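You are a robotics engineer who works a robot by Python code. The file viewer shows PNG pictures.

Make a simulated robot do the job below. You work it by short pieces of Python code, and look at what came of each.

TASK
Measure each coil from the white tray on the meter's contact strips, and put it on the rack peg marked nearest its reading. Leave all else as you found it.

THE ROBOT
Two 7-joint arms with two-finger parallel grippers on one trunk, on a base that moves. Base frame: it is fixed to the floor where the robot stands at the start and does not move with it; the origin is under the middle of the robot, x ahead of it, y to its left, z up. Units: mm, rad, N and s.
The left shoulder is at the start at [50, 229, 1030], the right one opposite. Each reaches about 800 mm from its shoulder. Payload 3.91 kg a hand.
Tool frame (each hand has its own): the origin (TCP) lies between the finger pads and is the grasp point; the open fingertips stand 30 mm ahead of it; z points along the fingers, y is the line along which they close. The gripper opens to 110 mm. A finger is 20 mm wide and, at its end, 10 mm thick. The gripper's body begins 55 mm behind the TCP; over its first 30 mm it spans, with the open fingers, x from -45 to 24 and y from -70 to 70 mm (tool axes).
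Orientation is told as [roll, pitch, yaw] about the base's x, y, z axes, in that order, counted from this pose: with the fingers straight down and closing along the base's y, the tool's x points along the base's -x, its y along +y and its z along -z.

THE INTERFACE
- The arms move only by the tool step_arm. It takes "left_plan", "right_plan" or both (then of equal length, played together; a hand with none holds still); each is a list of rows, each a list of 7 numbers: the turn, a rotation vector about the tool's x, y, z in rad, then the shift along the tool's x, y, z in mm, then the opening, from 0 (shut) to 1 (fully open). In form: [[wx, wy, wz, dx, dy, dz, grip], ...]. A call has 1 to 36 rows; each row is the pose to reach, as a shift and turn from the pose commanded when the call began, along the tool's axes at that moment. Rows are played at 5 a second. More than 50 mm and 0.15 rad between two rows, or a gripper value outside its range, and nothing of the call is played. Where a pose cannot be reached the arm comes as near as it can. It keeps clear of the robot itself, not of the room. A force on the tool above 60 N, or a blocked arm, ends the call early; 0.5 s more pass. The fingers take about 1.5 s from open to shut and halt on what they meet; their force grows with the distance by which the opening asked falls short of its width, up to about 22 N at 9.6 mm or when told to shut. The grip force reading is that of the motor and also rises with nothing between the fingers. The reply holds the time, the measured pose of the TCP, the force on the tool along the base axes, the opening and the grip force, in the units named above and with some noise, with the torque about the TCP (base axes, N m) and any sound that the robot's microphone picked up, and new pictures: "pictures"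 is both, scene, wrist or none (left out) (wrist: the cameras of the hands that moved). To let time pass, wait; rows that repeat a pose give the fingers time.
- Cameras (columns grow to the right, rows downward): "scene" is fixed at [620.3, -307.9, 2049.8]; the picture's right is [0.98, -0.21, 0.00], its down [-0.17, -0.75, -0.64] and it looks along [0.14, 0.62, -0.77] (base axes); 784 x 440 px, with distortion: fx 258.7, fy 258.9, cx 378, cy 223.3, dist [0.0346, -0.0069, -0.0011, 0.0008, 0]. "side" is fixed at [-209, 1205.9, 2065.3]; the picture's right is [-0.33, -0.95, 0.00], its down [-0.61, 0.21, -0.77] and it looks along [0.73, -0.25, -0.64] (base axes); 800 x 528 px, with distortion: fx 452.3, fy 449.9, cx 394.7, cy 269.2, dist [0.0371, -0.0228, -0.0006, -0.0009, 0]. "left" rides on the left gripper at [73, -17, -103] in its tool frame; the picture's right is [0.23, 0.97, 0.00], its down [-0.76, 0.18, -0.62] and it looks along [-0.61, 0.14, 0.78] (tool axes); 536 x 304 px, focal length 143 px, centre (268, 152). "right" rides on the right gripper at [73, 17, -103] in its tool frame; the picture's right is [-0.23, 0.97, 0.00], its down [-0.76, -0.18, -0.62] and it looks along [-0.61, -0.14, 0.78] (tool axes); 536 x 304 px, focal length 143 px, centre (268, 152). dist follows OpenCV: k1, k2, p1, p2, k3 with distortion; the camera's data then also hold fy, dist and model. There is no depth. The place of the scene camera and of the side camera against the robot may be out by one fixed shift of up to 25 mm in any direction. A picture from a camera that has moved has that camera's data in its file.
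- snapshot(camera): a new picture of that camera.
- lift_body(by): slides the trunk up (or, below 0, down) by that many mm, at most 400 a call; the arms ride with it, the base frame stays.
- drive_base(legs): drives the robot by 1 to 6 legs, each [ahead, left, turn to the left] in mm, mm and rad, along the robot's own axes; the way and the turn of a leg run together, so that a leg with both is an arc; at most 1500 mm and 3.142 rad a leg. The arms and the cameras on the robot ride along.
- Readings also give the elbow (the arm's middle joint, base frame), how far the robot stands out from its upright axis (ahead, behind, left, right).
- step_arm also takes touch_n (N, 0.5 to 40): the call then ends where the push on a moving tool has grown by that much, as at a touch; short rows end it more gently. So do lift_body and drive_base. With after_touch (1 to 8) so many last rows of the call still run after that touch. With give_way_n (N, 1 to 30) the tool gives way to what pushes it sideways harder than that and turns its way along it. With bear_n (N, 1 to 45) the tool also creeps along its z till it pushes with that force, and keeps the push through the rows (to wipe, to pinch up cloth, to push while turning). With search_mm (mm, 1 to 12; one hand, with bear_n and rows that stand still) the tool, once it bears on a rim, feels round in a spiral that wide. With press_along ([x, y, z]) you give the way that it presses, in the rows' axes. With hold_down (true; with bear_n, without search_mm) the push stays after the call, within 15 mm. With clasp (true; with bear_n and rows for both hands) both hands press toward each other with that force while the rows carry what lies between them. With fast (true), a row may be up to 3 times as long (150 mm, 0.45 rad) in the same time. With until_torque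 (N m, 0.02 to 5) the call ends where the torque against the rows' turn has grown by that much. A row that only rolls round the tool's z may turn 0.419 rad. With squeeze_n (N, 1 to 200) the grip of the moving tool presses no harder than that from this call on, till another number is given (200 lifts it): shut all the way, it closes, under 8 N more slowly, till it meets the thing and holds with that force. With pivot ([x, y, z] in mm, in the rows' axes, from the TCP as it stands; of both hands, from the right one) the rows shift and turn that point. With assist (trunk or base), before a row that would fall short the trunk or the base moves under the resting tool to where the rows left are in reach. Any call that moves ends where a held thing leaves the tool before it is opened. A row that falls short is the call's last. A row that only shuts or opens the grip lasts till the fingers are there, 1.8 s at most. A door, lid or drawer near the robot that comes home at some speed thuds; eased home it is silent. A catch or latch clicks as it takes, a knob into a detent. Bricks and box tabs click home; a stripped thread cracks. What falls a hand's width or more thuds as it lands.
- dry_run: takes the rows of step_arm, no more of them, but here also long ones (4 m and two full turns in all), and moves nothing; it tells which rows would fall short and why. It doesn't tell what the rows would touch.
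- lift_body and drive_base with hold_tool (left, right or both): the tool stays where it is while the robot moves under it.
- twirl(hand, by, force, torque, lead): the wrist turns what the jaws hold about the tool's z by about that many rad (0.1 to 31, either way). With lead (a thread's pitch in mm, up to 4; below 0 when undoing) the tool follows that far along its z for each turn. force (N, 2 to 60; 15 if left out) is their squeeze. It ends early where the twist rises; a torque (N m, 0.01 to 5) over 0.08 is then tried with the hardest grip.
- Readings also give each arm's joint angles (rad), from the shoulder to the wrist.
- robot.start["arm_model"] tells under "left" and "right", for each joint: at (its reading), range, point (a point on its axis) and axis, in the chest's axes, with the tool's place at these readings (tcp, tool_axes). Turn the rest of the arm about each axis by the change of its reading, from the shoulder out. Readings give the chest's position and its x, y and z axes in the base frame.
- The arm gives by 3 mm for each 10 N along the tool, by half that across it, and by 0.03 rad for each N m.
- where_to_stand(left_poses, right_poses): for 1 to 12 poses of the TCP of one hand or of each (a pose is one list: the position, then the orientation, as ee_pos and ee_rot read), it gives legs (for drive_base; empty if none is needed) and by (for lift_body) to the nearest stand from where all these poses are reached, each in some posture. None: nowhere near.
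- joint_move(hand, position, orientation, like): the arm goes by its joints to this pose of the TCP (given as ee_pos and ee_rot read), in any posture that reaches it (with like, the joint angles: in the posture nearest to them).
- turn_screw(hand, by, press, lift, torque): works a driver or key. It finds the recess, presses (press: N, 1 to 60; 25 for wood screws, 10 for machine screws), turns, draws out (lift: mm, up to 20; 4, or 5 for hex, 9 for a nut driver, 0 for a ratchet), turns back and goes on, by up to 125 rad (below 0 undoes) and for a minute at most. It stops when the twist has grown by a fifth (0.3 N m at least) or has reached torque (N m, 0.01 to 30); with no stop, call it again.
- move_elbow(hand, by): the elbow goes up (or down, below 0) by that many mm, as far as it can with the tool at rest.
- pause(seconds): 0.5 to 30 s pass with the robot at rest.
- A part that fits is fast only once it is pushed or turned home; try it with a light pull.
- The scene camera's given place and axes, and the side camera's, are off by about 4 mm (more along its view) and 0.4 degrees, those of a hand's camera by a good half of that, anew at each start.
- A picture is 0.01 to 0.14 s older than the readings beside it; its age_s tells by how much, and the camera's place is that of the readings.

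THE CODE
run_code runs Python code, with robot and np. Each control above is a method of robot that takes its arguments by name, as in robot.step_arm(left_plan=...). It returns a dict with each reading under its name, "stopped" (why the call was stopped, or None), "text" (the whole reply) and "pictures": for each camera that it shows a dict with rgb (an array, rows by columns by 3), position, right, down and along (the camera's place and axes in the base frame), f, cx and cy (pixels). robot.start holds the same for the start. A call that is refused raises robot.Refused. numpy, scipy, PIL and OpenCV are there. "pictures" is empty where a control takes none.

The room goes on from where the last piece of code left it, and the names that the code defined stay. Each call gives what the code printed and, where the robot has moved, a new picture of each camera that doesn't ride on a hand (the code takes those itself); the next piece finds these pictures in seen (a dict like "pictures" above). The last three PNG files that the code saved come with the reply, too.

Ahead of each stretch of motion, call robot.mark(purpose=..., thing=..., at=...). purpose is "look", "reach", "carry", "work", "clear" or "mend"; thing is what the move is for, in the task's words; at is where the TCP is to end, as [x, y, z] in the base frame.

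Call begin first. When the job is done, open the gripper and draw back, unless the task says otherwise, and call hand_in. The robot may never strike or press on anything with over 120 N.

Request:
begin()

```text
The code runs in /workdir/runs/start0.
clock: 0.0
left_ee_pos: [445.9, 182.4, 866.6]
left_ee_rot: [0.0, 0.002, 0.0]
left_contact_force: [-0.9, -0.2, -0.5]
left_torque: [0.02, 0.01, -0.01]
left_finger_gap: 109.7
left_gripper_force: 0.1
left_joint angles: [1.133, 0.658, -0.916, 1.852, 1.318, -2.011, 1.023]
left_elbow: [283.5, 406.4, 931.4]
right_ee_pos: [386.2, -157.5, 850.0]
right_ee_rot: [-0.001, 0.001, 0.0]
right_contact_force: [-0.4, -0.5, -0.8]
right_torque: [0.0, 0.01, 0.02]
right_finger_gap: 110.0
right_gripper_force: 0.1
right_joint angles: [1.265, 0.761, -1.185, 2.082, -1.682, 1.826, -1.878]
right_elbow: [278.7, -426.1, 965.3]
trunk travel left (down, up): [-250.0, 253.0]
robot x, y, heading: [4.6, 0.3, 0.002]
stands out: [492.0, 295.0, 478.0, 497.0]
chest position: [0.9, -0.4, 1031.2]
chest axes: [[1.0, 0.0, 0.0], [0.0, 1.0, 0.0], [0.0, 0.0, 1.0]]
at 0 s; pictures: scene, side
```

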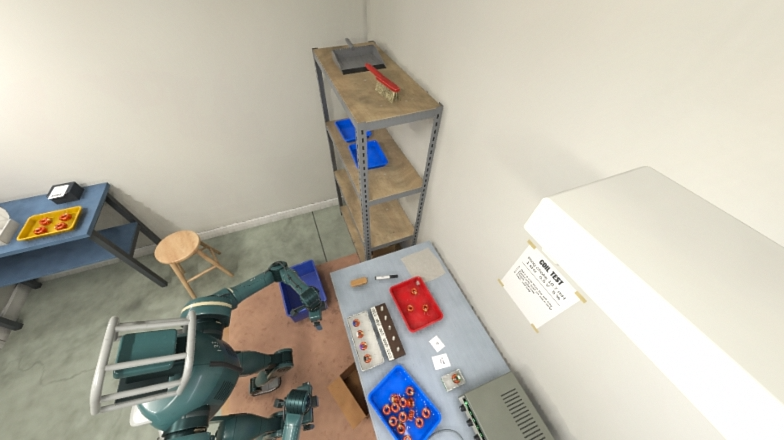

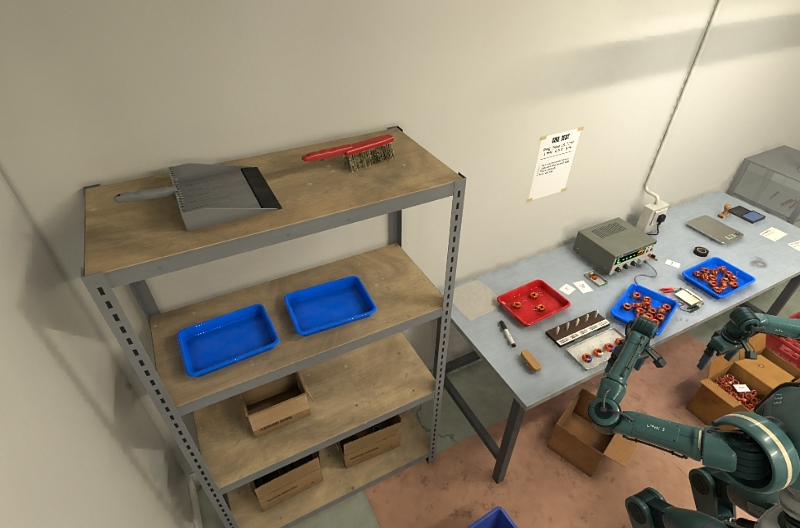

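```python
from PIL import Image
import cv2
print(robot.start.keys())
P={}
for c in ['scene','side','left','right']:
    r=robot.snapshot(camera=c)
    P[c]=r['pictures'][c]
    print(c,{k:(v if k!='rgb' else v.shape) for k,v in P[c].items()})
def crop(p,box,s,name):
    im=Image.fromarray(p['rgb'] if isinstance(p,dict) else p).crop(box)
    im=im.resize((int(im.width*s),int(im.height*s)),Image.LANCZOS); im.save(name)
crop(P['scene'],(320,230,600,440),4,'a.png')
crop(P['side'],(480,110,800,400),4,'b.png')
Image.fromarray(np.vstack([P['left']['rgb'],P['right']['rgb']])).resize((1072,1216),Image.LANCZOS).save('c.png')
print(robot.start['arm_model'])
```

```text
dict_keys(['stopped', 'text', 'clock', 'left_ee_pos', 'left_ee_rot', 'left_contact_force', 'left_torque', 'left_finger_gap', 'left_gripper_force', 'left_joint angles', 'left_elbow', 'right_ee_pos', 'right_ee_rot', 'right_contact_force', 'right_torque', 'right_finger_gap', 'right_gripper_force', 'right_joint angles', 'right_elbow', 'trunk travel left (down, up)', 'robot x, y, heading', 'stands out', 'chest position', 'chest axes', 'pictures', 'arm_model'])
scene {'position': array([ 620.3, -307.9, 2049.8]), 'right': array([ 0.9769, -0.2136,  0.    ]), 'down': array([-0.165 , -0.7545, -0.6352]), 'along': array([ 0.1357,  0.6206, -0.7723]), 'f': 258.7, 'cx': 378.0, 'cy': 223.3, 'fy': 258.9, 'dist': array([ 0.0346, -0.0069, -0.0011,  0.0008,  0.    ]), 'model': 'radial', 'age_s': 0.095, 'rgb': (440, 784, 3)}
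side {'position': array([-209. , 1205.9, 2065.3]), 'right': array([-0.3255, -0.9455,  0.    ]), 'down': array([-0.6051,  0.2083, -0.7684]), 'along': array([ 0.7266, -0.2501, -0.6399]), 'f': 452.3, 'cx': 394.7, 'cy': 269.2, 'fy': 449.9, 'dist': array([ 0.0371, -0.0228, -0.0006, -0.0009,  0.    ]), 'model': 'radial', 'age_s': 0.11, 'rgb': (528, 800, 3)}
left {'position': array([372.4, 165.3, 970.1]), 'right': array([-2.286e-01,  9.735e-01, -2.000e-04]), 'down': array([0.7612, 0.1789, 0.6233]), 'along': array([ 0.6068,  0.1422, -0.782 ]), 'f': 143.2, 'cx': 268.0, 'cy': 152.0, 'age_s': 0.092, 'rgb': (304, 536, 3)}
right {'position': array([ 312. , -140.9,  953.3]), 'right': array([2.280e-01, 9.737e-01, 6.000e-04]), 'down': array([ 0.7609, -0.1786,  0.6238]), 'along': array([ 0.6075, -0.1417, -0.7816]), 'f': 143.2, 'cx': 268.0, 'cy': 152.0, 'age_s': 0.111, 'rgb': (304, 536, 3)}
{'left': {'at': [1.13289, 0.65816, -0.91612, 1.8511, 1.3186, -2.0101, 1.02311], 'range': [[-1.15192, 2.96706], [-0.40143, 2.56563], [-2.56563, 2.56563], [0.03491, 2.51327], [-2.86234, 2.86234], [-2.00713, 2.00713], [-3.00197, 3.00197]], 'point': [[50.0, 164.6, 0.0], [50.0, 229.0, 0.0], [116.6, 285.9, -31.2], [286.1, 406.0, -97.1], [349.0, 340.2, -60.8], [445.3, 182.6, 25.9], [445.3, 182.6, -29.1]], 'axis': [[0.0, -1.0, 0.0], [0.4241, 0.0, 0.9056], [-0.7165, -0.6116, 0.3355], [0.0009, -0.4817, -0.8763], [-0.4721, 0.7723, -0.425], [-0.8534, -0.5212, 0.0009], [0.0009, 0.0002, 1.0]], 'slides': [False, False, False, False, False, False, False], 'tcp': [445.2, 182.6, -164.1], 'tool_axes': [[-1.0, -0.0007, 0.0009], [-0.0007, 1.0, -0.0002], [-0.0009, -0.0002, -1.0]]}, 'right': {'at': [1.26536, 0.76027, -1.18438, 2.08148, -1.68267, 1.82631, -1.87728], 'range': [[-1.15192, 2.96706], [-0.40143, 2.56563], [-2.56563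, 2.56563], [0.03491, 2.51327], [-2.86234, 2.86234], [-2.00713, 2.00713], [-3.00197, 3.00197]], 'point': [[50.0, -164.6, 0.0], [50.0, -229.0, 0.0], [114.3, -293.1, -20.3], [278.7, -429.2, -64.2], [325.9, -346.1, -42.1], [385.5, -158.0, 9.4], [385.4, -158.0, -45.6]], 'axis': [[0.0, -1.0, 0.0], [-0.3007, 0.0, -0.9537], [0.6911, -0.6891, -0.2179], [0.0309, -0.2731, 0.9615], [0.2922, 0.9224, 0.2526], [-0.9533, 0.3019, 0.0003], [-0.0003, 0.0, -1.0]], 'slides': [False, False, False, False, False, False, False], 'tcp': [385.4, -158.0, -180.6], 'tool_axes': [[-1.0, 0.0002, 0.0003], [0.0002, 1.0, 0.0], [-0.0003, 0.0, -1.0]]}}
at 0 s; pictures: a.png, b.png, c.png
```

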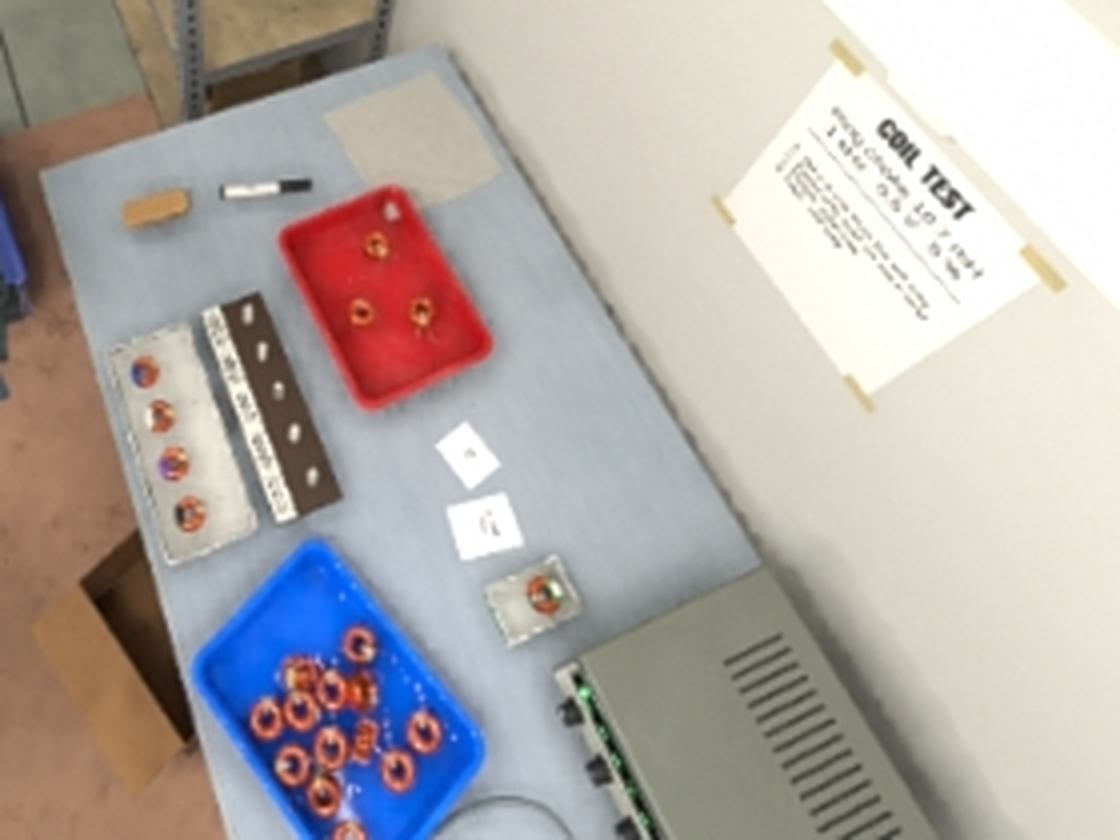

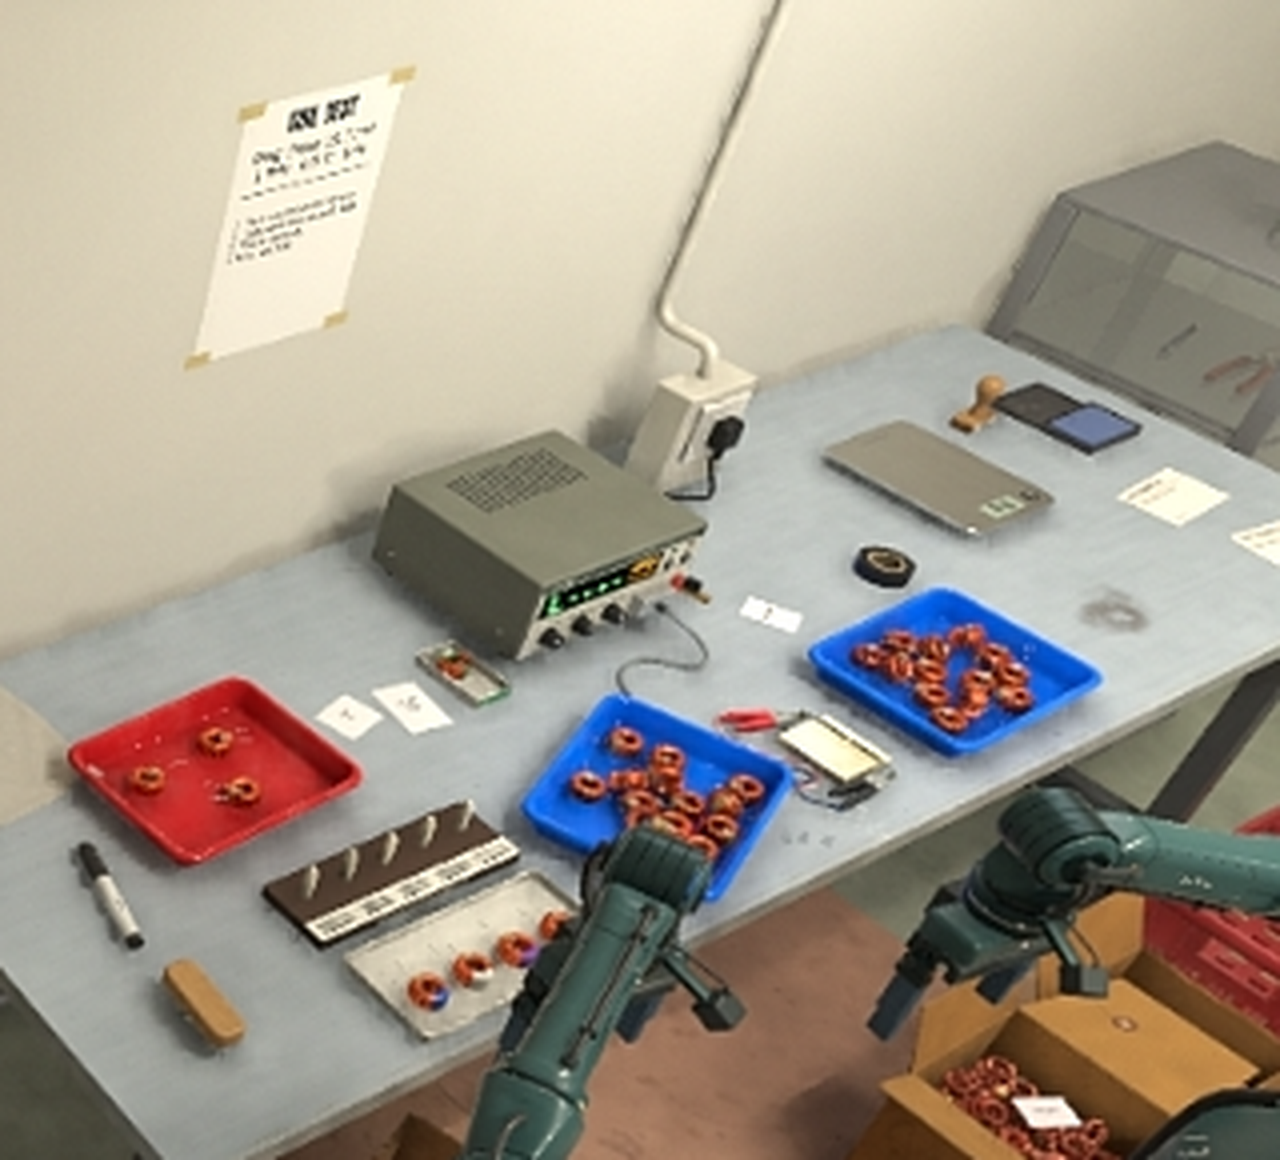

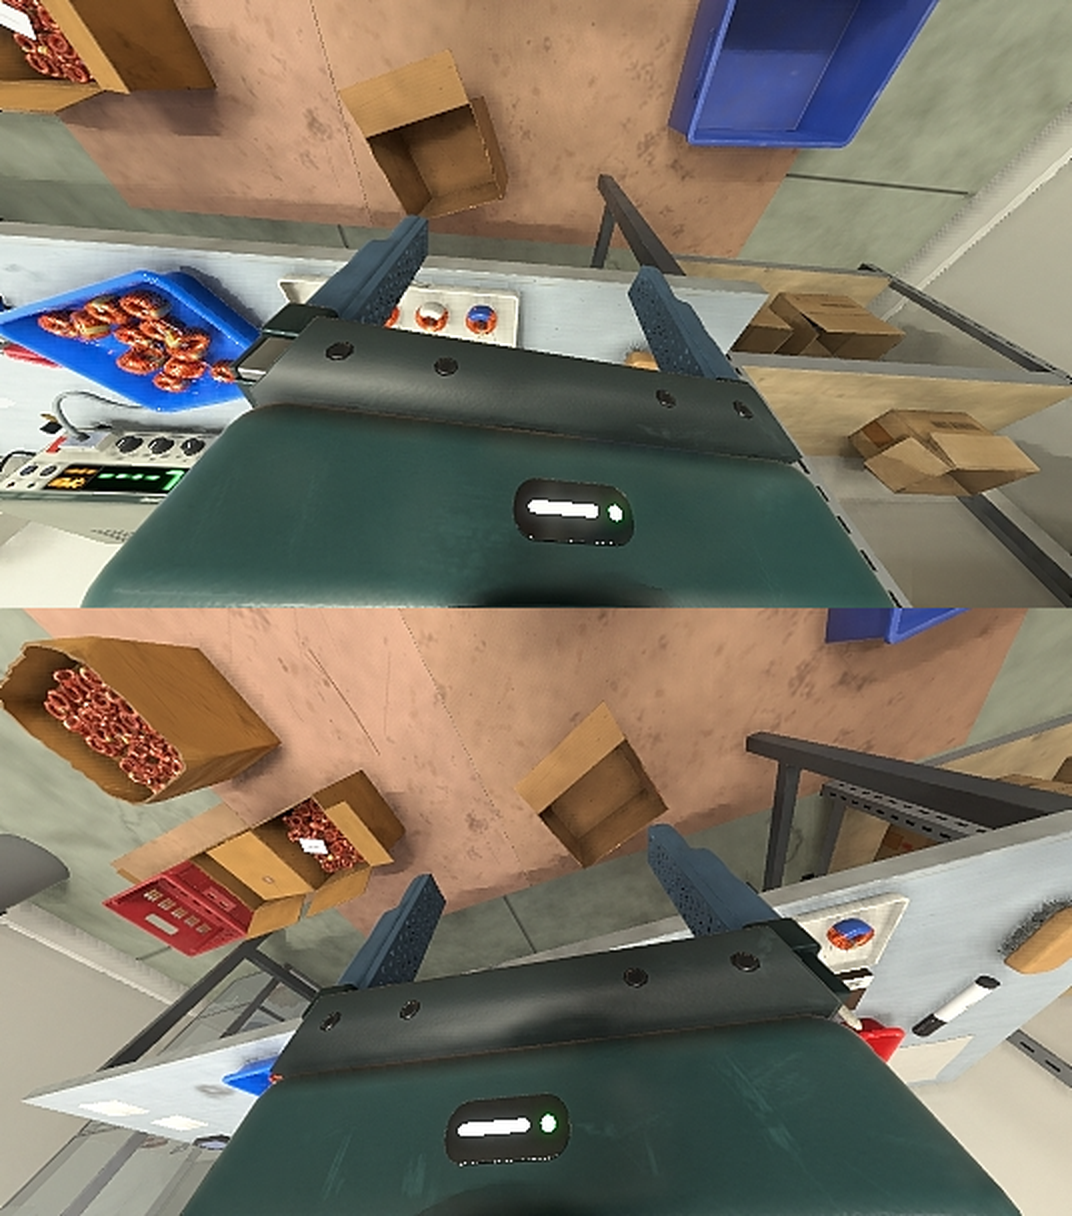

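```python
from scipy.spatial.transform import Rotation as Rot
def Kd(p):
    K=np.array([[p['f'],0,p['cx']],[0,p.get('fy',p['f']),p['cy']],[0,0,1.]])
    d=np.array(p.get('dist',np.zeros(5)),float)
    return K,d
def Rc(p):
    R=np.array([p['right'],p['down'],p['along']],float)
    u,s,vt=np.linalg.svd(R); return u@vt
def ray(p,uv):
    K,d=Kd(p)
    n=cv2.undistortPoints(np.array([[uv]],float),K,d)[0,0]
    v=Rc(p).T@np.array([n[0],n[1],1]); return np.array(p['position'],float),v/np.linalg.norm(v)
def onz(p,uv,z):
    o,v=ray(p,uv); return o+v*(z-o[2])/v[2]
def proj(p,X):
    K,d=Kd(p); X=np.atleast_2d(np.array(X,float))
    Y=(X-p['position'])@Rc(p).T
    x=Y[:,0]/Y[:,2]; y=Y[:,1]/Y[:,2]; r2=x*x+y*y
    k=1+d[0]*r2+d[1]*r2**2+d[4]*r2**3
    xd=x*k+2*d[2]*x*y+d[3]*(r2+2*x*x); yd=y*k+d[2]*(r2+2*y*y)+2*d[3]*x*y
    o=np.stack([K[0,0]*xd+K[0,2],K[1,1]*yd+K[1,2]],1)
    o[Y[:,2]<=0]=-1e4
    return o
def tri(*obs):
    A=np.zeros((3,3));b=np.zeros(3);rs=[]
    for p,uv in obs:
        o,v=ray(p,uv);M=np.eye(3)-np.outer(v,v);A+=M;b+=M@o;rs.append((o,M))
    X=np.linalg.solve(A,b); return X.round(1),[round(float(np.linalg.norm(M@(X-o))),1) for o,M in rs]
def avg(c,n=8):
    ps=[robot.snapshot(camera=c)['pictures'][c] for i in range(n)]
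    p=dict(ps[-1]); p['rgb']=np.mean([q['rgb'].astype(float) for q in ps],0).round().astype(np.uint8)
    for k in ['position','right','down','along']: p[k]=np.mean([q[k] for q in ps],0)
    return p
sc=lambda x,y:(320+(x+.5)/4-.5,230+(y+.5)/4-.5)
sd=lambda x,y:(480+(x+.5)/4-.5,110+(y+.5)/4-.5)
for n,a,b in [('card1',(468,455),(348,717)),('card2',(486,525),(412,708)),('coil1',(145,372),(428,990)),('coil2',(160,416),(473,968)),('coil3',(174,464),(518,948)),('rackFL',(202,312),(320,945)),('rackBL',(260,292),(264,886)),('rackFR',(282,522),(520,855)),('pen',(310,185),(84,846)),('redc',(376,245),(146,778)),('metercorner',(582,657),(541,588)),('meterback',(765,568),(392,486))]:
    print(n,tri((P['scene'],sc(*a)),(P['side'],sd(*b))))
print(tri((P['scene'],sc(145,372)),(P['side'],sd(428,990)),(P['left'],(240.5,159.5)),(P['right'],(425,162.5))))
```

```text
card1 (array([975.6, -20.7, 685.8]), [2.6, 2.6])
card2 (array([967.3, -98.2, 685.3]), [4.2, 4.2])
coil1 (array([605.4, 156.3, 703.7]), [0.9, 0.9])
coil2 (array([614.5,  99.1, 704. ]), [1.5, 1.5])
coil3 (array([621.7,  41.4, 703.4]), [1.5, 1.5])
rackFL (array([690.1, 217.4, 699.8]), [2.8, 2.8])
rackBL (array([771.8, 226.7, 702.8]), [2.2, 2.2])
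rackFR (array([731.1, -47.7, 697.6]), [5.2, 5.2])
pen (array([880.5, 368. , 700.1]), [1.0, 1.0])
redc (array([944.9, 257.9, 704.3]), [1.0, 1.0])
metercorner (array([ 987.4, -246.4,  805.3]), [3.0, 3.0])
meterback (array([1207.6, -212.6,  806.5]), [1.7, 1.7])
(array([606.6, 155.3, 711.5]), [1.3, 6.8, 3.7, 3.6])
at 0 s; pictures: none, as the robot has not moved
```

```python
A={c:avg(c,12) for c in ['scene','side']}
def plane(p,O,U,V,w,h,s,interp=cv2.INTER_CUBIC):
    u,v=np.meshgrid(np.arange(int(w*s))/s,np.arange(int(h*s))/s)
    X=np.array(O,float)+u[...,None]*np.array(U,float)+v[...,None]*np.array(V,float)
    uv=proj(p,X.reshape(-1,3)).reshape(u.shape+(2,)).astype(np.float32)
    return cv2.remap(p['rgb'],uv[...,0],uv[...,1],interp)
def top(p,x0,x1,y0,y1,z,s,grid=50,name=None):
    im=plane(p,[x1,y1,z],[0,-1,0],[-1,0,0],y1-y0,x1-x0,s).copy()
    if grid:
        for x in np.arange(np.ceil(x0/grid)*grid,x1,grid):
            r=int((x1-x)*s); cv2.putText(im,str(int(x)),(2,r+4),0,.4,(255,255,0),1)
            for y in np.arange(np.ceil(y0/grid)*grid,y1,grid):
                c=int((y1-y)*s); cv2.drawMarker(im,(c,r),(0,255,0),cv2.MARKER_CROSS,5,1)
        for y in np.arange(np.ceil(y0/grid)*grid,y1,grid):
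            c=int((y1-y)*s); cv2.putText(im,str(int(y)),(c-12,12),0,.4,(255,255,0),1)
    if name: Image.fromarray(im).save(name)
    return im
top(A['side'],520,1200,-750,350,695,1.3,name='a.png')
top(A['scene'],540,880,-130,280,700,3,name='b.png')
print(tri((P['scene'],sc(848,57)),(P['side'],sd(252,112))),tri((P['scene'],sc(1043,268)),(P['side'],sd(402,75))),tri((P['scene'],sc(724,210)),(P['side'],sd(198,360))),tri((P['scene'],sc(858,392)),(P['side'],sd(335,321))))
```

```text
(array([1242.5,   82. , 1309.5]), [3.3, 3.3]) (array([1271.8, -116.3, 1308.1]), [2.9, 2.9]) (array([1240.7,   82.3, 1024. ]), [3.6, 3.6]) (array([1269.8, -114.6, 1019.8]), [3.7, 3.7])
at 0 s; pictures: a.png, b.png
```

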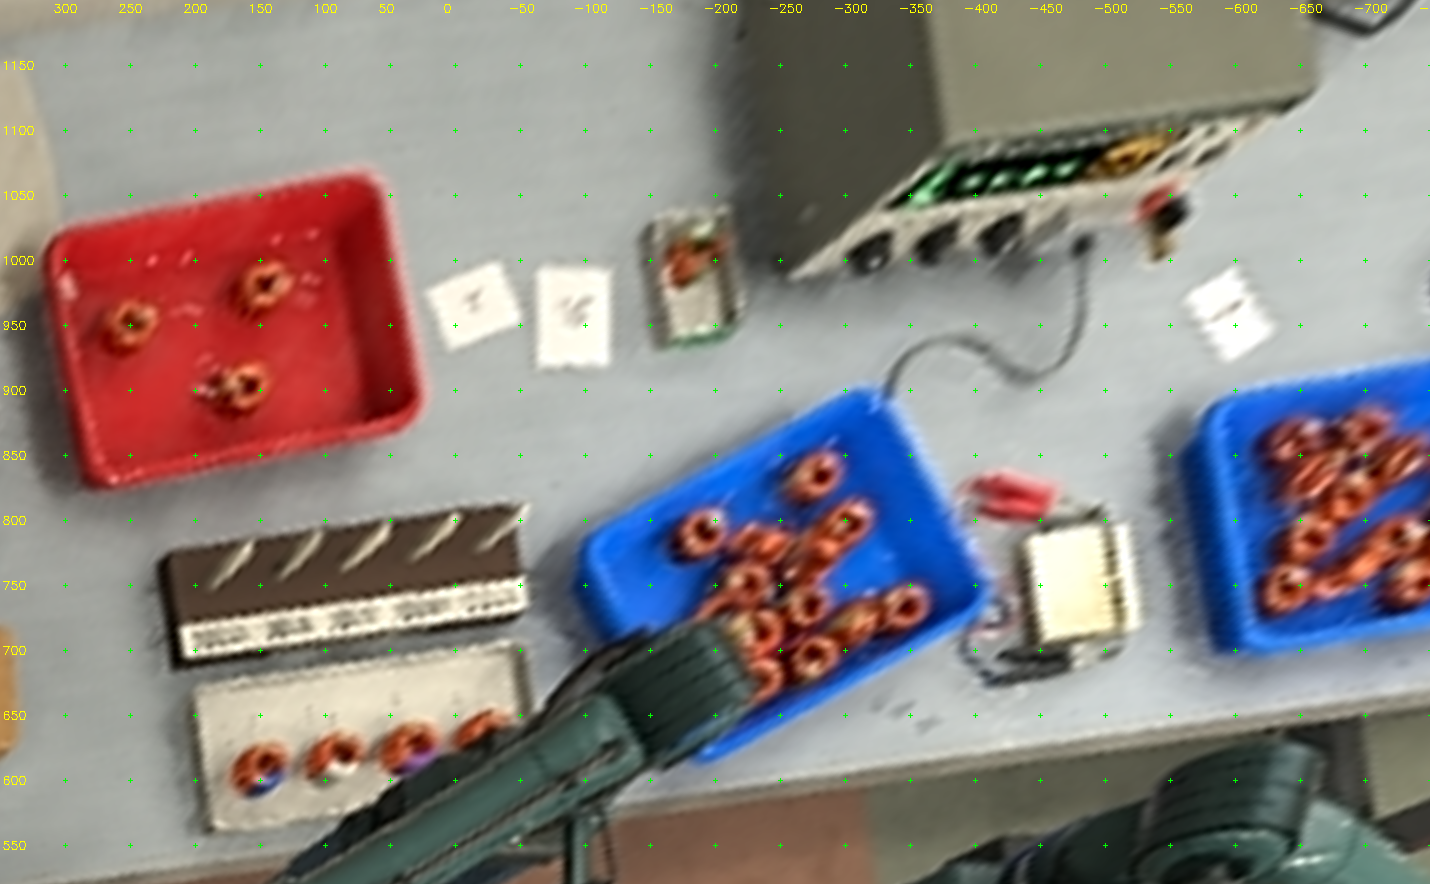

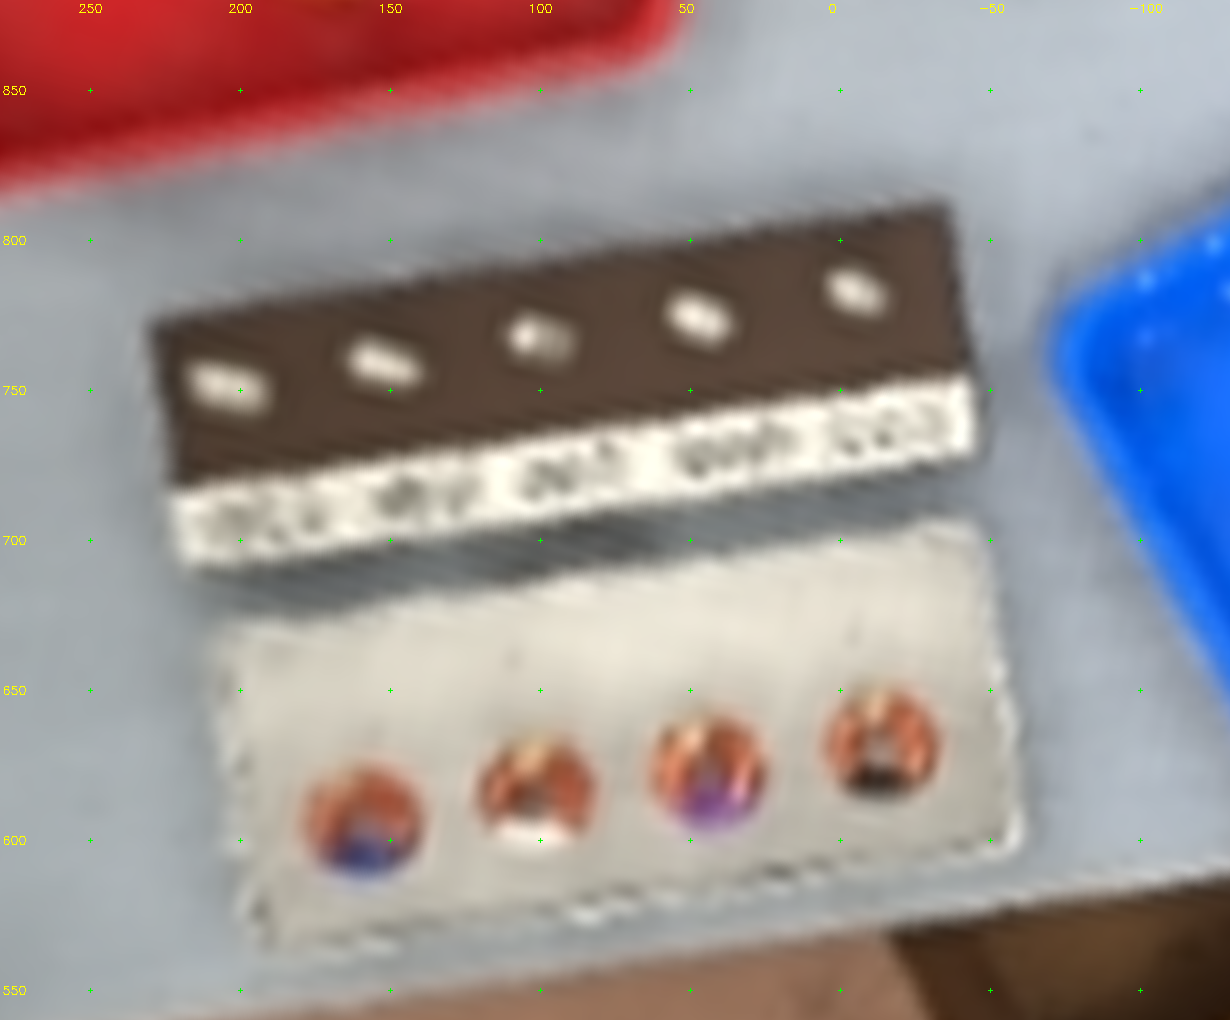

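```python
U=np.array([29.2,-197.6,0]);U/=np.linalg.norm(U)
O=np.array([1242,82,1320])-U*15
Image.fromarray(np.hstack([plane(A['scene'],O,U,[0,0,-1],230,220,3.2,cv2.INTER_LANCZOS4),plane(A['side'],O,U,[0,0,-1],230,220,3.2,cv2.INTER_LANCZOS4)])).save('a.png')
crop(A['side'],(645,275,715,325),14,'b.png')
A['left']=avg('left');A['right']=avg('right')
a=cv2.resize(A['left']['rgb'][130:190,170:280][::-1,::-1],None,fx=8,fy=8,interpolation=cv2.INTER_CUBIC)
b=cv2.resize(A['right']['rgb'][135:215,370:480][::-1,::-1],None,fx=8,fy=8,interpolation=cv2.INTER_CUBIC)
Image.fromarray(np.vstack([a,b])).save('c.png')
```

```text
at 0 s; pictures: a.png, b.png, c.png
```

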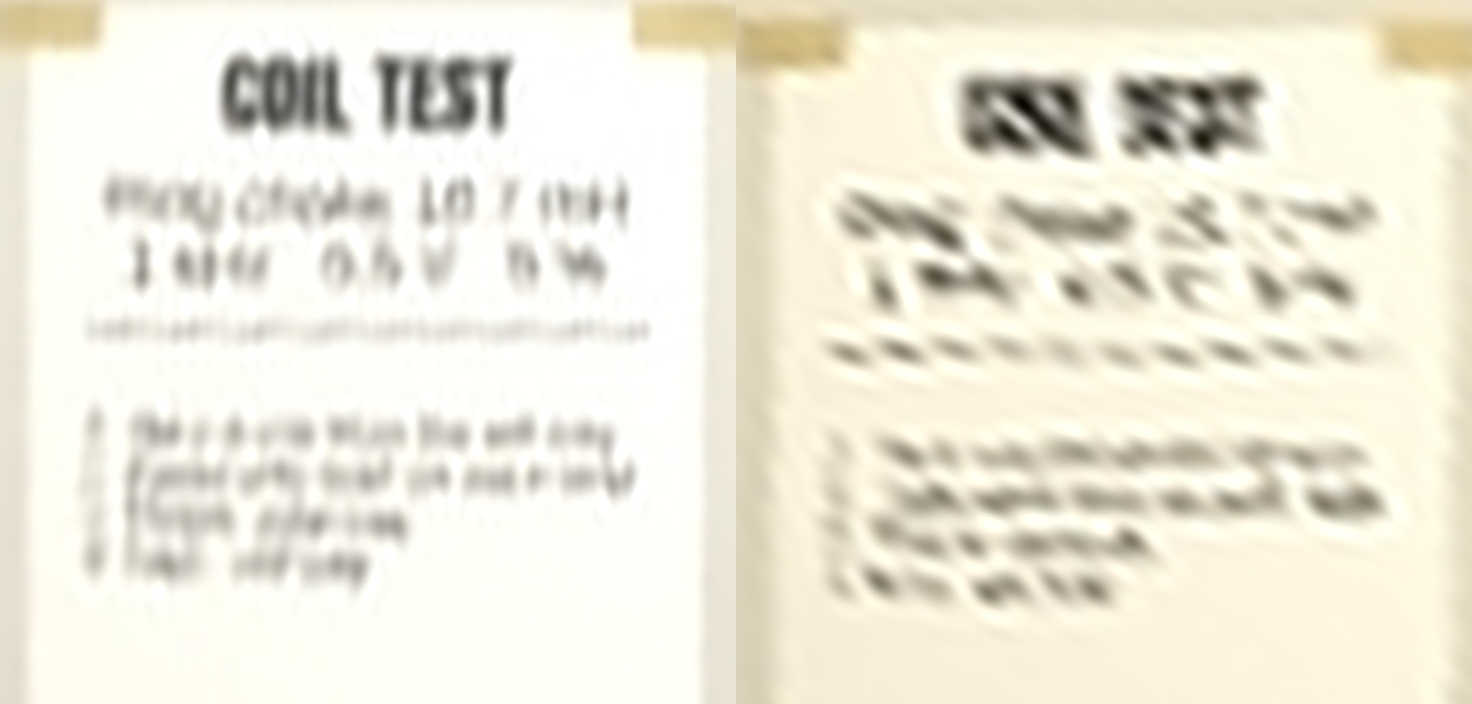

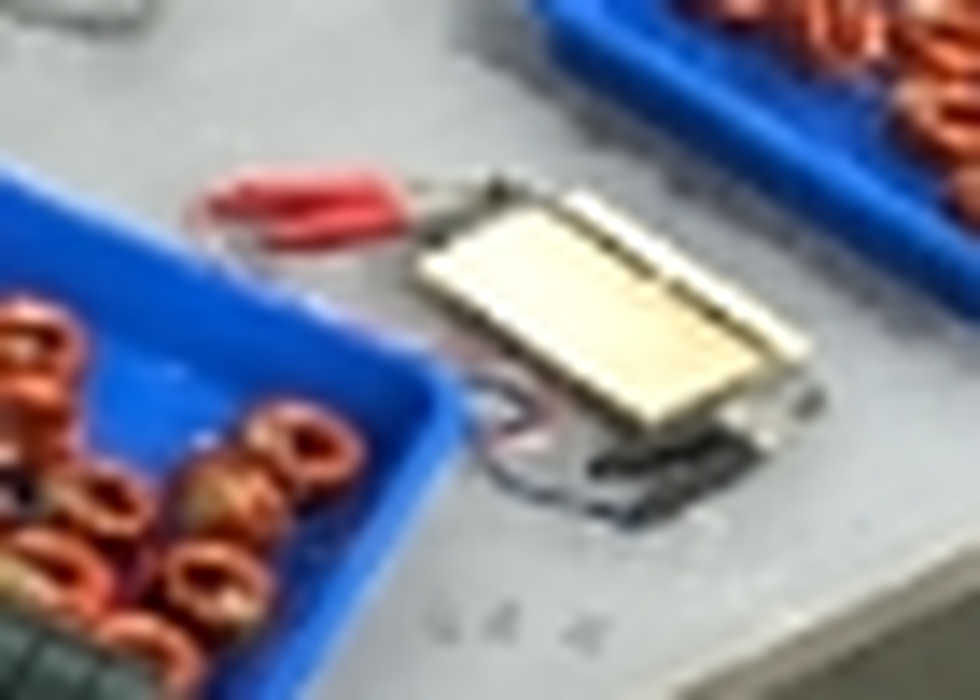

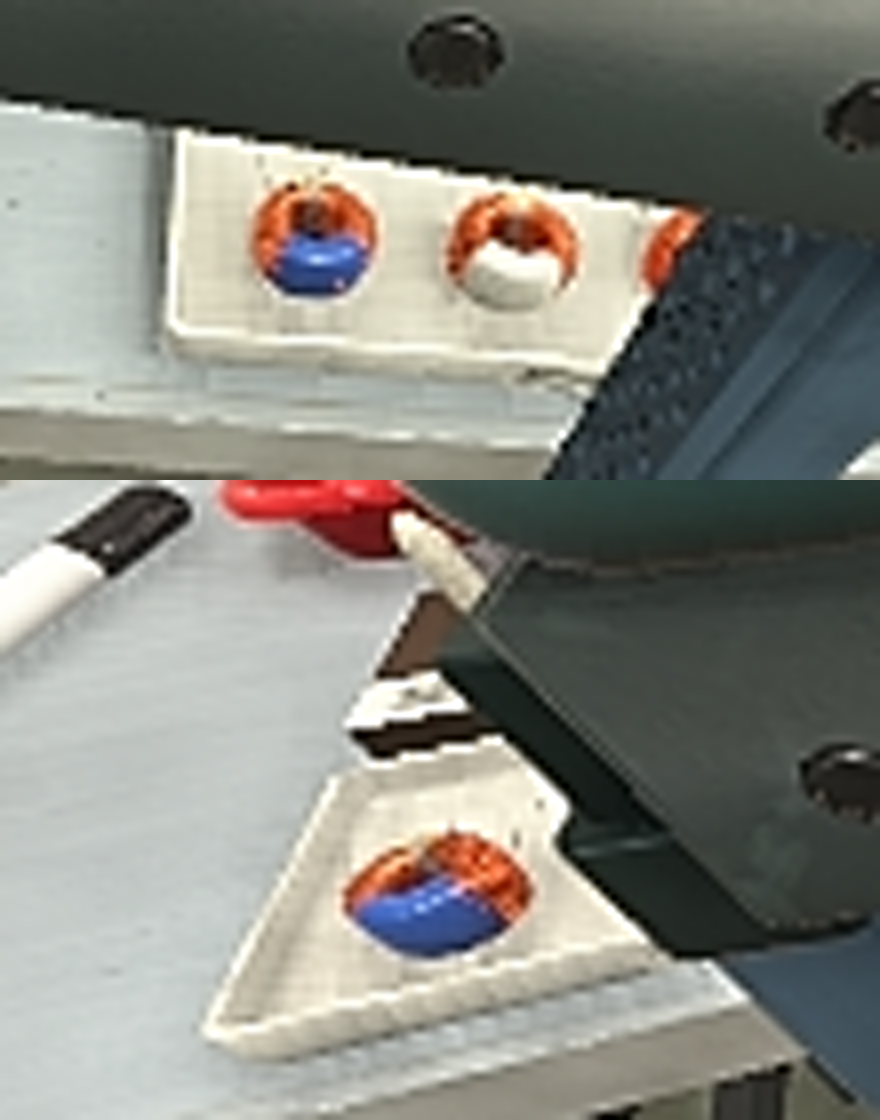

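```python
a=top(A['scene'],-300,1000,-700,800,0,.55,grid=100)
b=top(A['side'],-300,1000,-1000,500,0,.55,grid=100)
Image.fromarray(np.hstack([a,b])).save('a.png')
a=top(A['left'],0,1200,-1100,600,0,.48,grid=100)
b=top(A['right'],0,1200,-1100,600,0,.48,grid=100)
Image.fromarray(np.hstack([a,b])).save('b.png')
crop(A['scene'],(80,240,400,440),4,'c.png')
```

```text
at 0 s; pictures: a.png, b.png, c.png
```

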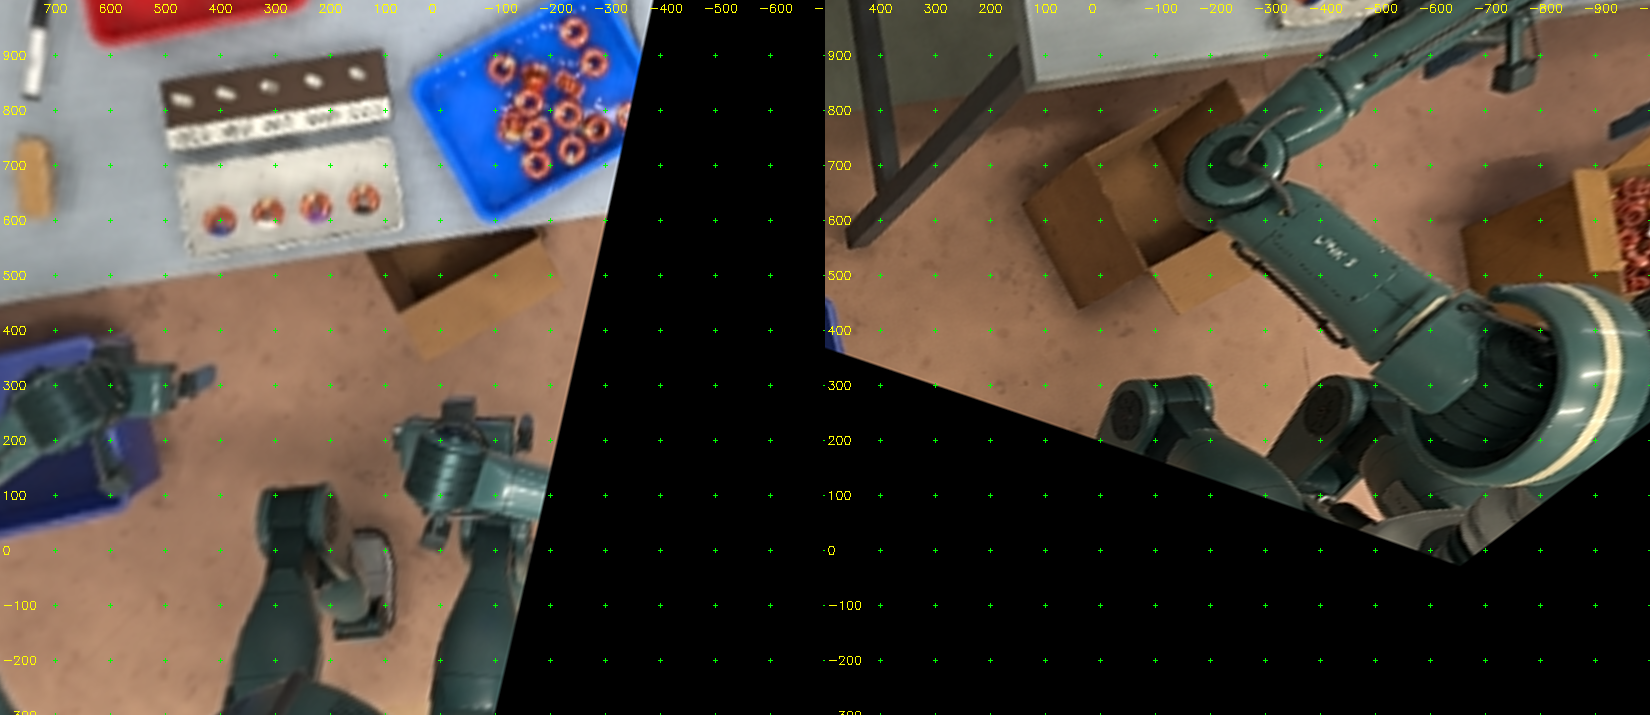

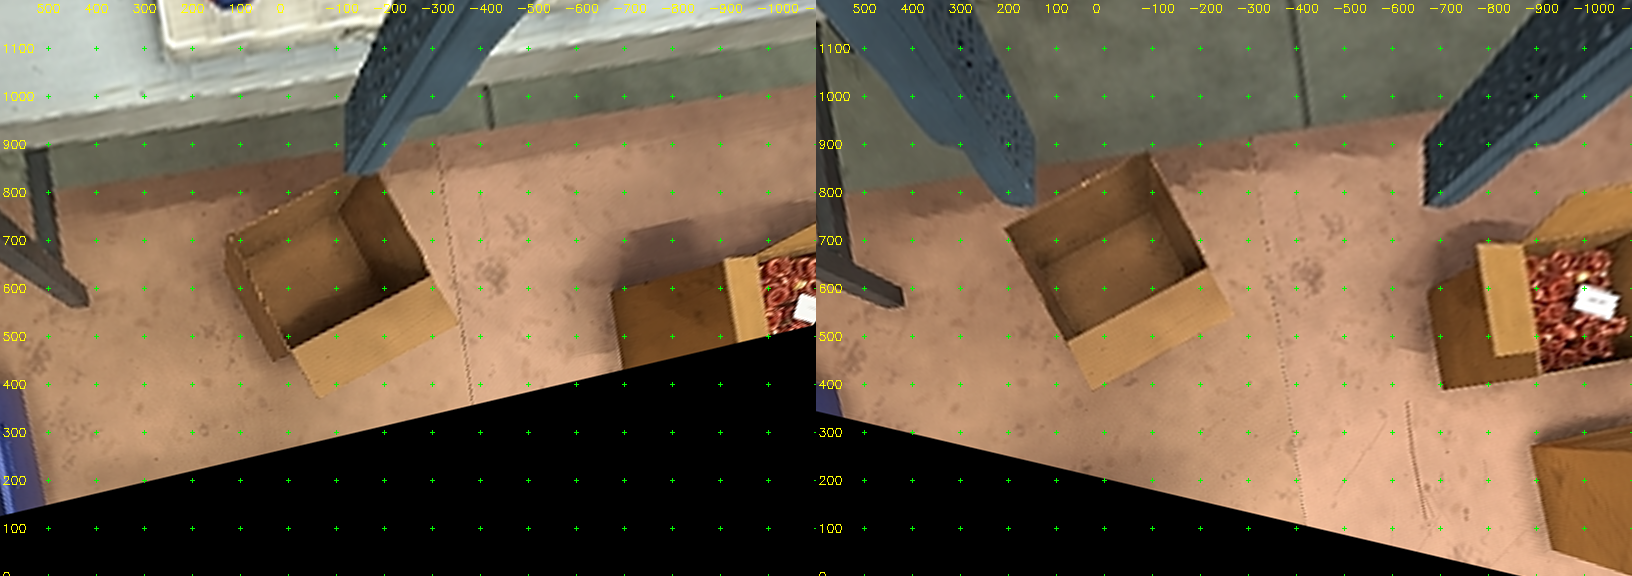

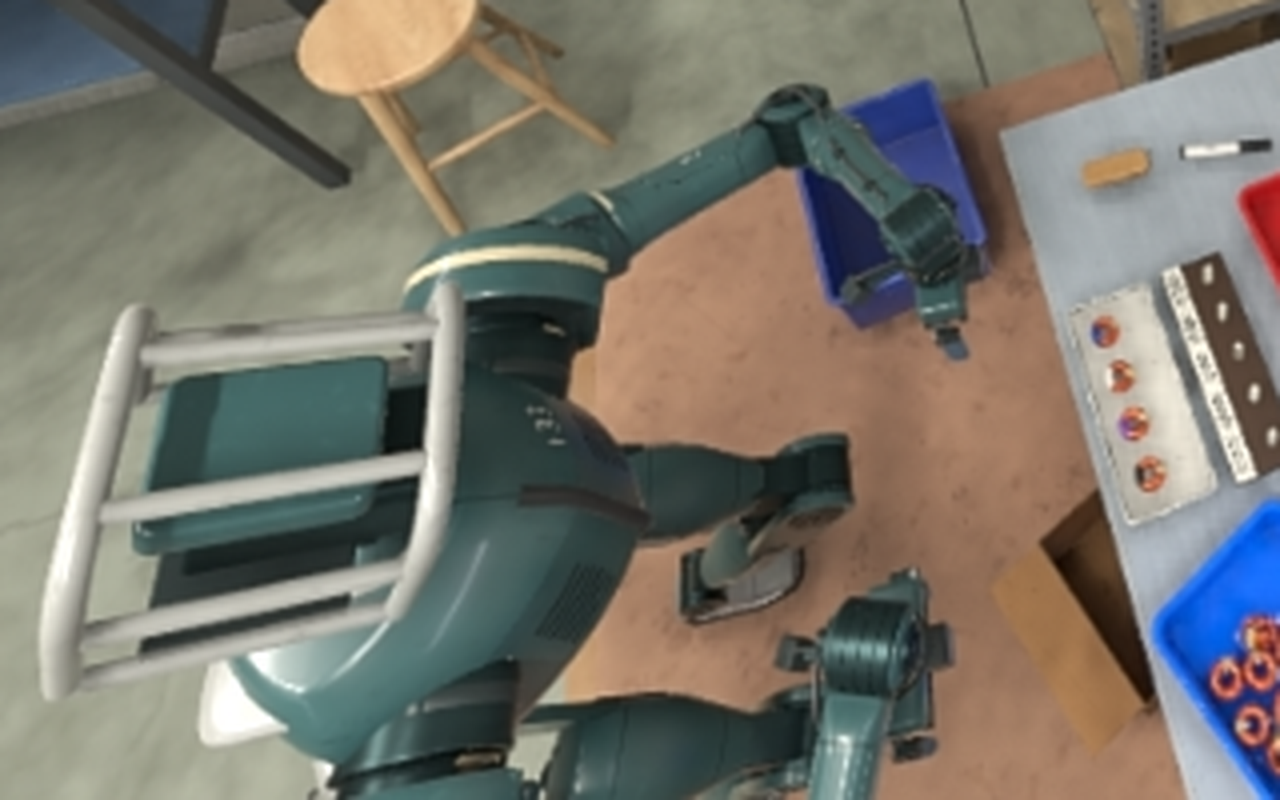

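```python
R0=np.diag([-1.,1,-1])
def Rt(rpy): return Rot.from_euler('xyz',rpy).as_matrix()@R0
def rpy(R): return Rot.from_matrix(R@R0.T).as_euler('xyz')
S=dict(robot.start)
def rows_from(p0,Rm0,poses):
    out=[]
    for p,R,g in poses:
        out.append([*Rot.from_matrix(Rm0.T@R).as_rotvec(),*(Rm0.T@(np.array(p,float)-p0)),float(g)])
    return [[float(x) for x in r] for r in out]
def test_stand(bx,by,h,dz,targets,hand='left'):
    Rz=Rot.from_euler('z',h).as_matrix()
    ps=[(Rz.T@(np.array(p,float)-[bx,by,dz]),Rz.T@Rt(o),1) for p,o in targets]
    r=robot.dry_run(**{hand+'_plan':rows_from(np.array(S[hand+'_ee_pos']),Rt(S[hand+'_ee_rot']),ps)})
    return r['text']
Y=.146
T=[((606,157,800),(0,0,Y)),((606,157,725),(0,0,Y)),((606,157,810),(0,0,Y)),((700,-470,810),(0,0,Y)),((740,-470,745),(0,0,Y)),((720,-470,745),(0,.3,Y)),((700,-470,810),(0,0,Y)),((750,195,810),(0,0,Y)),((750,195,735),(0,0,Y)),((630,-14,800),(0,0,Y)),((630,-14,725),(0,0,Y))]
for st in [(270,-330,0,0),(270,-380,0,0),(280,-400,.146,0),(250,-350,-.1,0),(290,-380,0,0)]:
    print(st,test_stand(*st,T),'\n')
```

```text
(270, -330, 0, 0) left hand would fall short: row 4, 5, 6, 7, 8 (row 4: the arm would meet the other arm; short by 72.0 mm and 0.0 rad; another posture of the arm reaches the last pose; with assist the robot looks for a place from which the rows are in reach) 

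(270, -380, 0, 0) left hand would fall short: row 4, 5, 6, 7 (row 4: the arm would meet the other arm; short by 16.0 mm and 0.0 rad; another posture of the arm reaches the last pose; with assist the robot looks for a place from which the rows are in reach) 

(280, -400, 0.146, 0) left hand would fall short: row 4, 5, 6, 7, 8 (row 4: the arm would meet the other arm; short by 63.0 mm and 0.0 rad; another posture of the arm reaches the last pose; with assist the robot looks for a place from which the rows are in reach) 

(250, -350, -0.1, 0) every row is in reach 

(290, -380, 0, 0) left hand would fall short: row 4, 5, 6, 7 (row 4: the arm would meet the other arm; short by 22.0 mm and 0.0 rad; another posture of the arm reaches the last pose; with assist the robot looks for a place from which the rows are in reach)
at 0 s; pictures: scene, side
```

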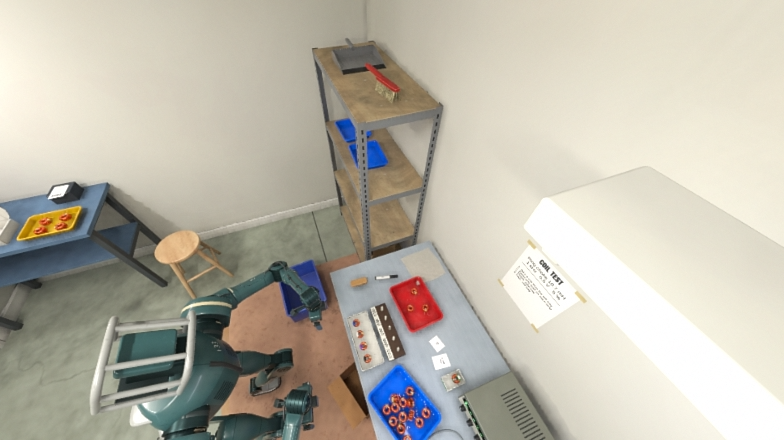

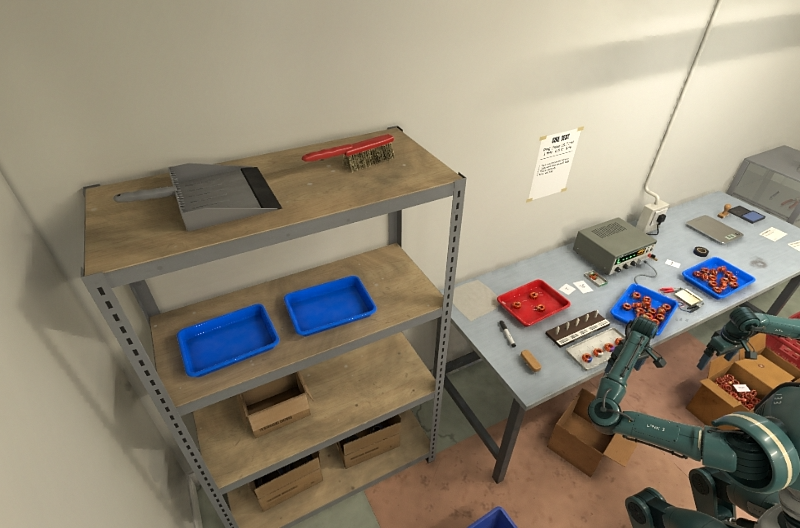

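```python
def upd(r):
    for k,v in r.items():
        if k not in('pictures',): S[k]=v
    return r
robot.mark(purpose='reach',thing='coils on the white tray',at=[716,-168,866])
r=upd(robot.drive_base(legs=[[265,-350,0]]))
print(r['text'])
L1=avg('left');R1=avg('right')
def show(p,name,s=2.5,box=None,flip=True):
    im=p['rgb']
    if box: im=im[box[1]:box[3],box[0]:box[2]]
    if flip: im=im[::-1,::-1]
    im=cv2.resize(im,None,fx=s,fy=s,interpolation=cv2.INTER_CUBIC)
    if name: Image.fromarray(im).save(name)
    return im
show(L1,'a.png');show(R1,'b.png')
```

```text
clock: 6.0
left_ee_pos: [547.7, 48.4, 866.9]
left_ee_rot: [0.0, 0.0, 0.0]
left_contact_force: [0.1, 0.2, -0.7]
left_torque: [-0.02, 0.01, 0.04]
left_finger_gap: 109.7
left_gripper_force: 0.0
left_joint angles: [1.133, 0.658, -0.916, 1.852, 1.318, -2.011, 1.023]
left_elbow: [388.8, 271.4, 932.8]
right_ee_pos: [485.6, -292.1, 850.5]
right_ee_rot: [-0.001, 0.001, -0.001]
right_contact_force: [-0.5, 0.2, -0.7]
right_torque: [0.02, 0.0, 0.0]
right_finger_gap: 110.0
right_gripper_force: 0.1
right_joint angles: [1.265, 0.761, -1.185, 2.082, -1.682, 1.826, -1.878]
right_elbow: [380.4, -561.8, 966.4]
trunk travel left (down, up): [-250.0, 253.0]
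robot x, y, heading: [100.9, -135.8, 0.001]
stands out: [492.0, 295.0, 478.0, 497.0]
chest position: [101.1, -135.0, 1030.5]
chest axes: [[1.0, -0.0007, 0.0], [0.0007, 1.0, 0.0], [0.0, 0.0, 1.0]]
stops so far: 1
stopped in leg 1: the robot was blocked (the scanner: something stands in the base's way); the commanded pose is now the measured one
at 6 s; pictures: scene, side, a.png, b.png
```

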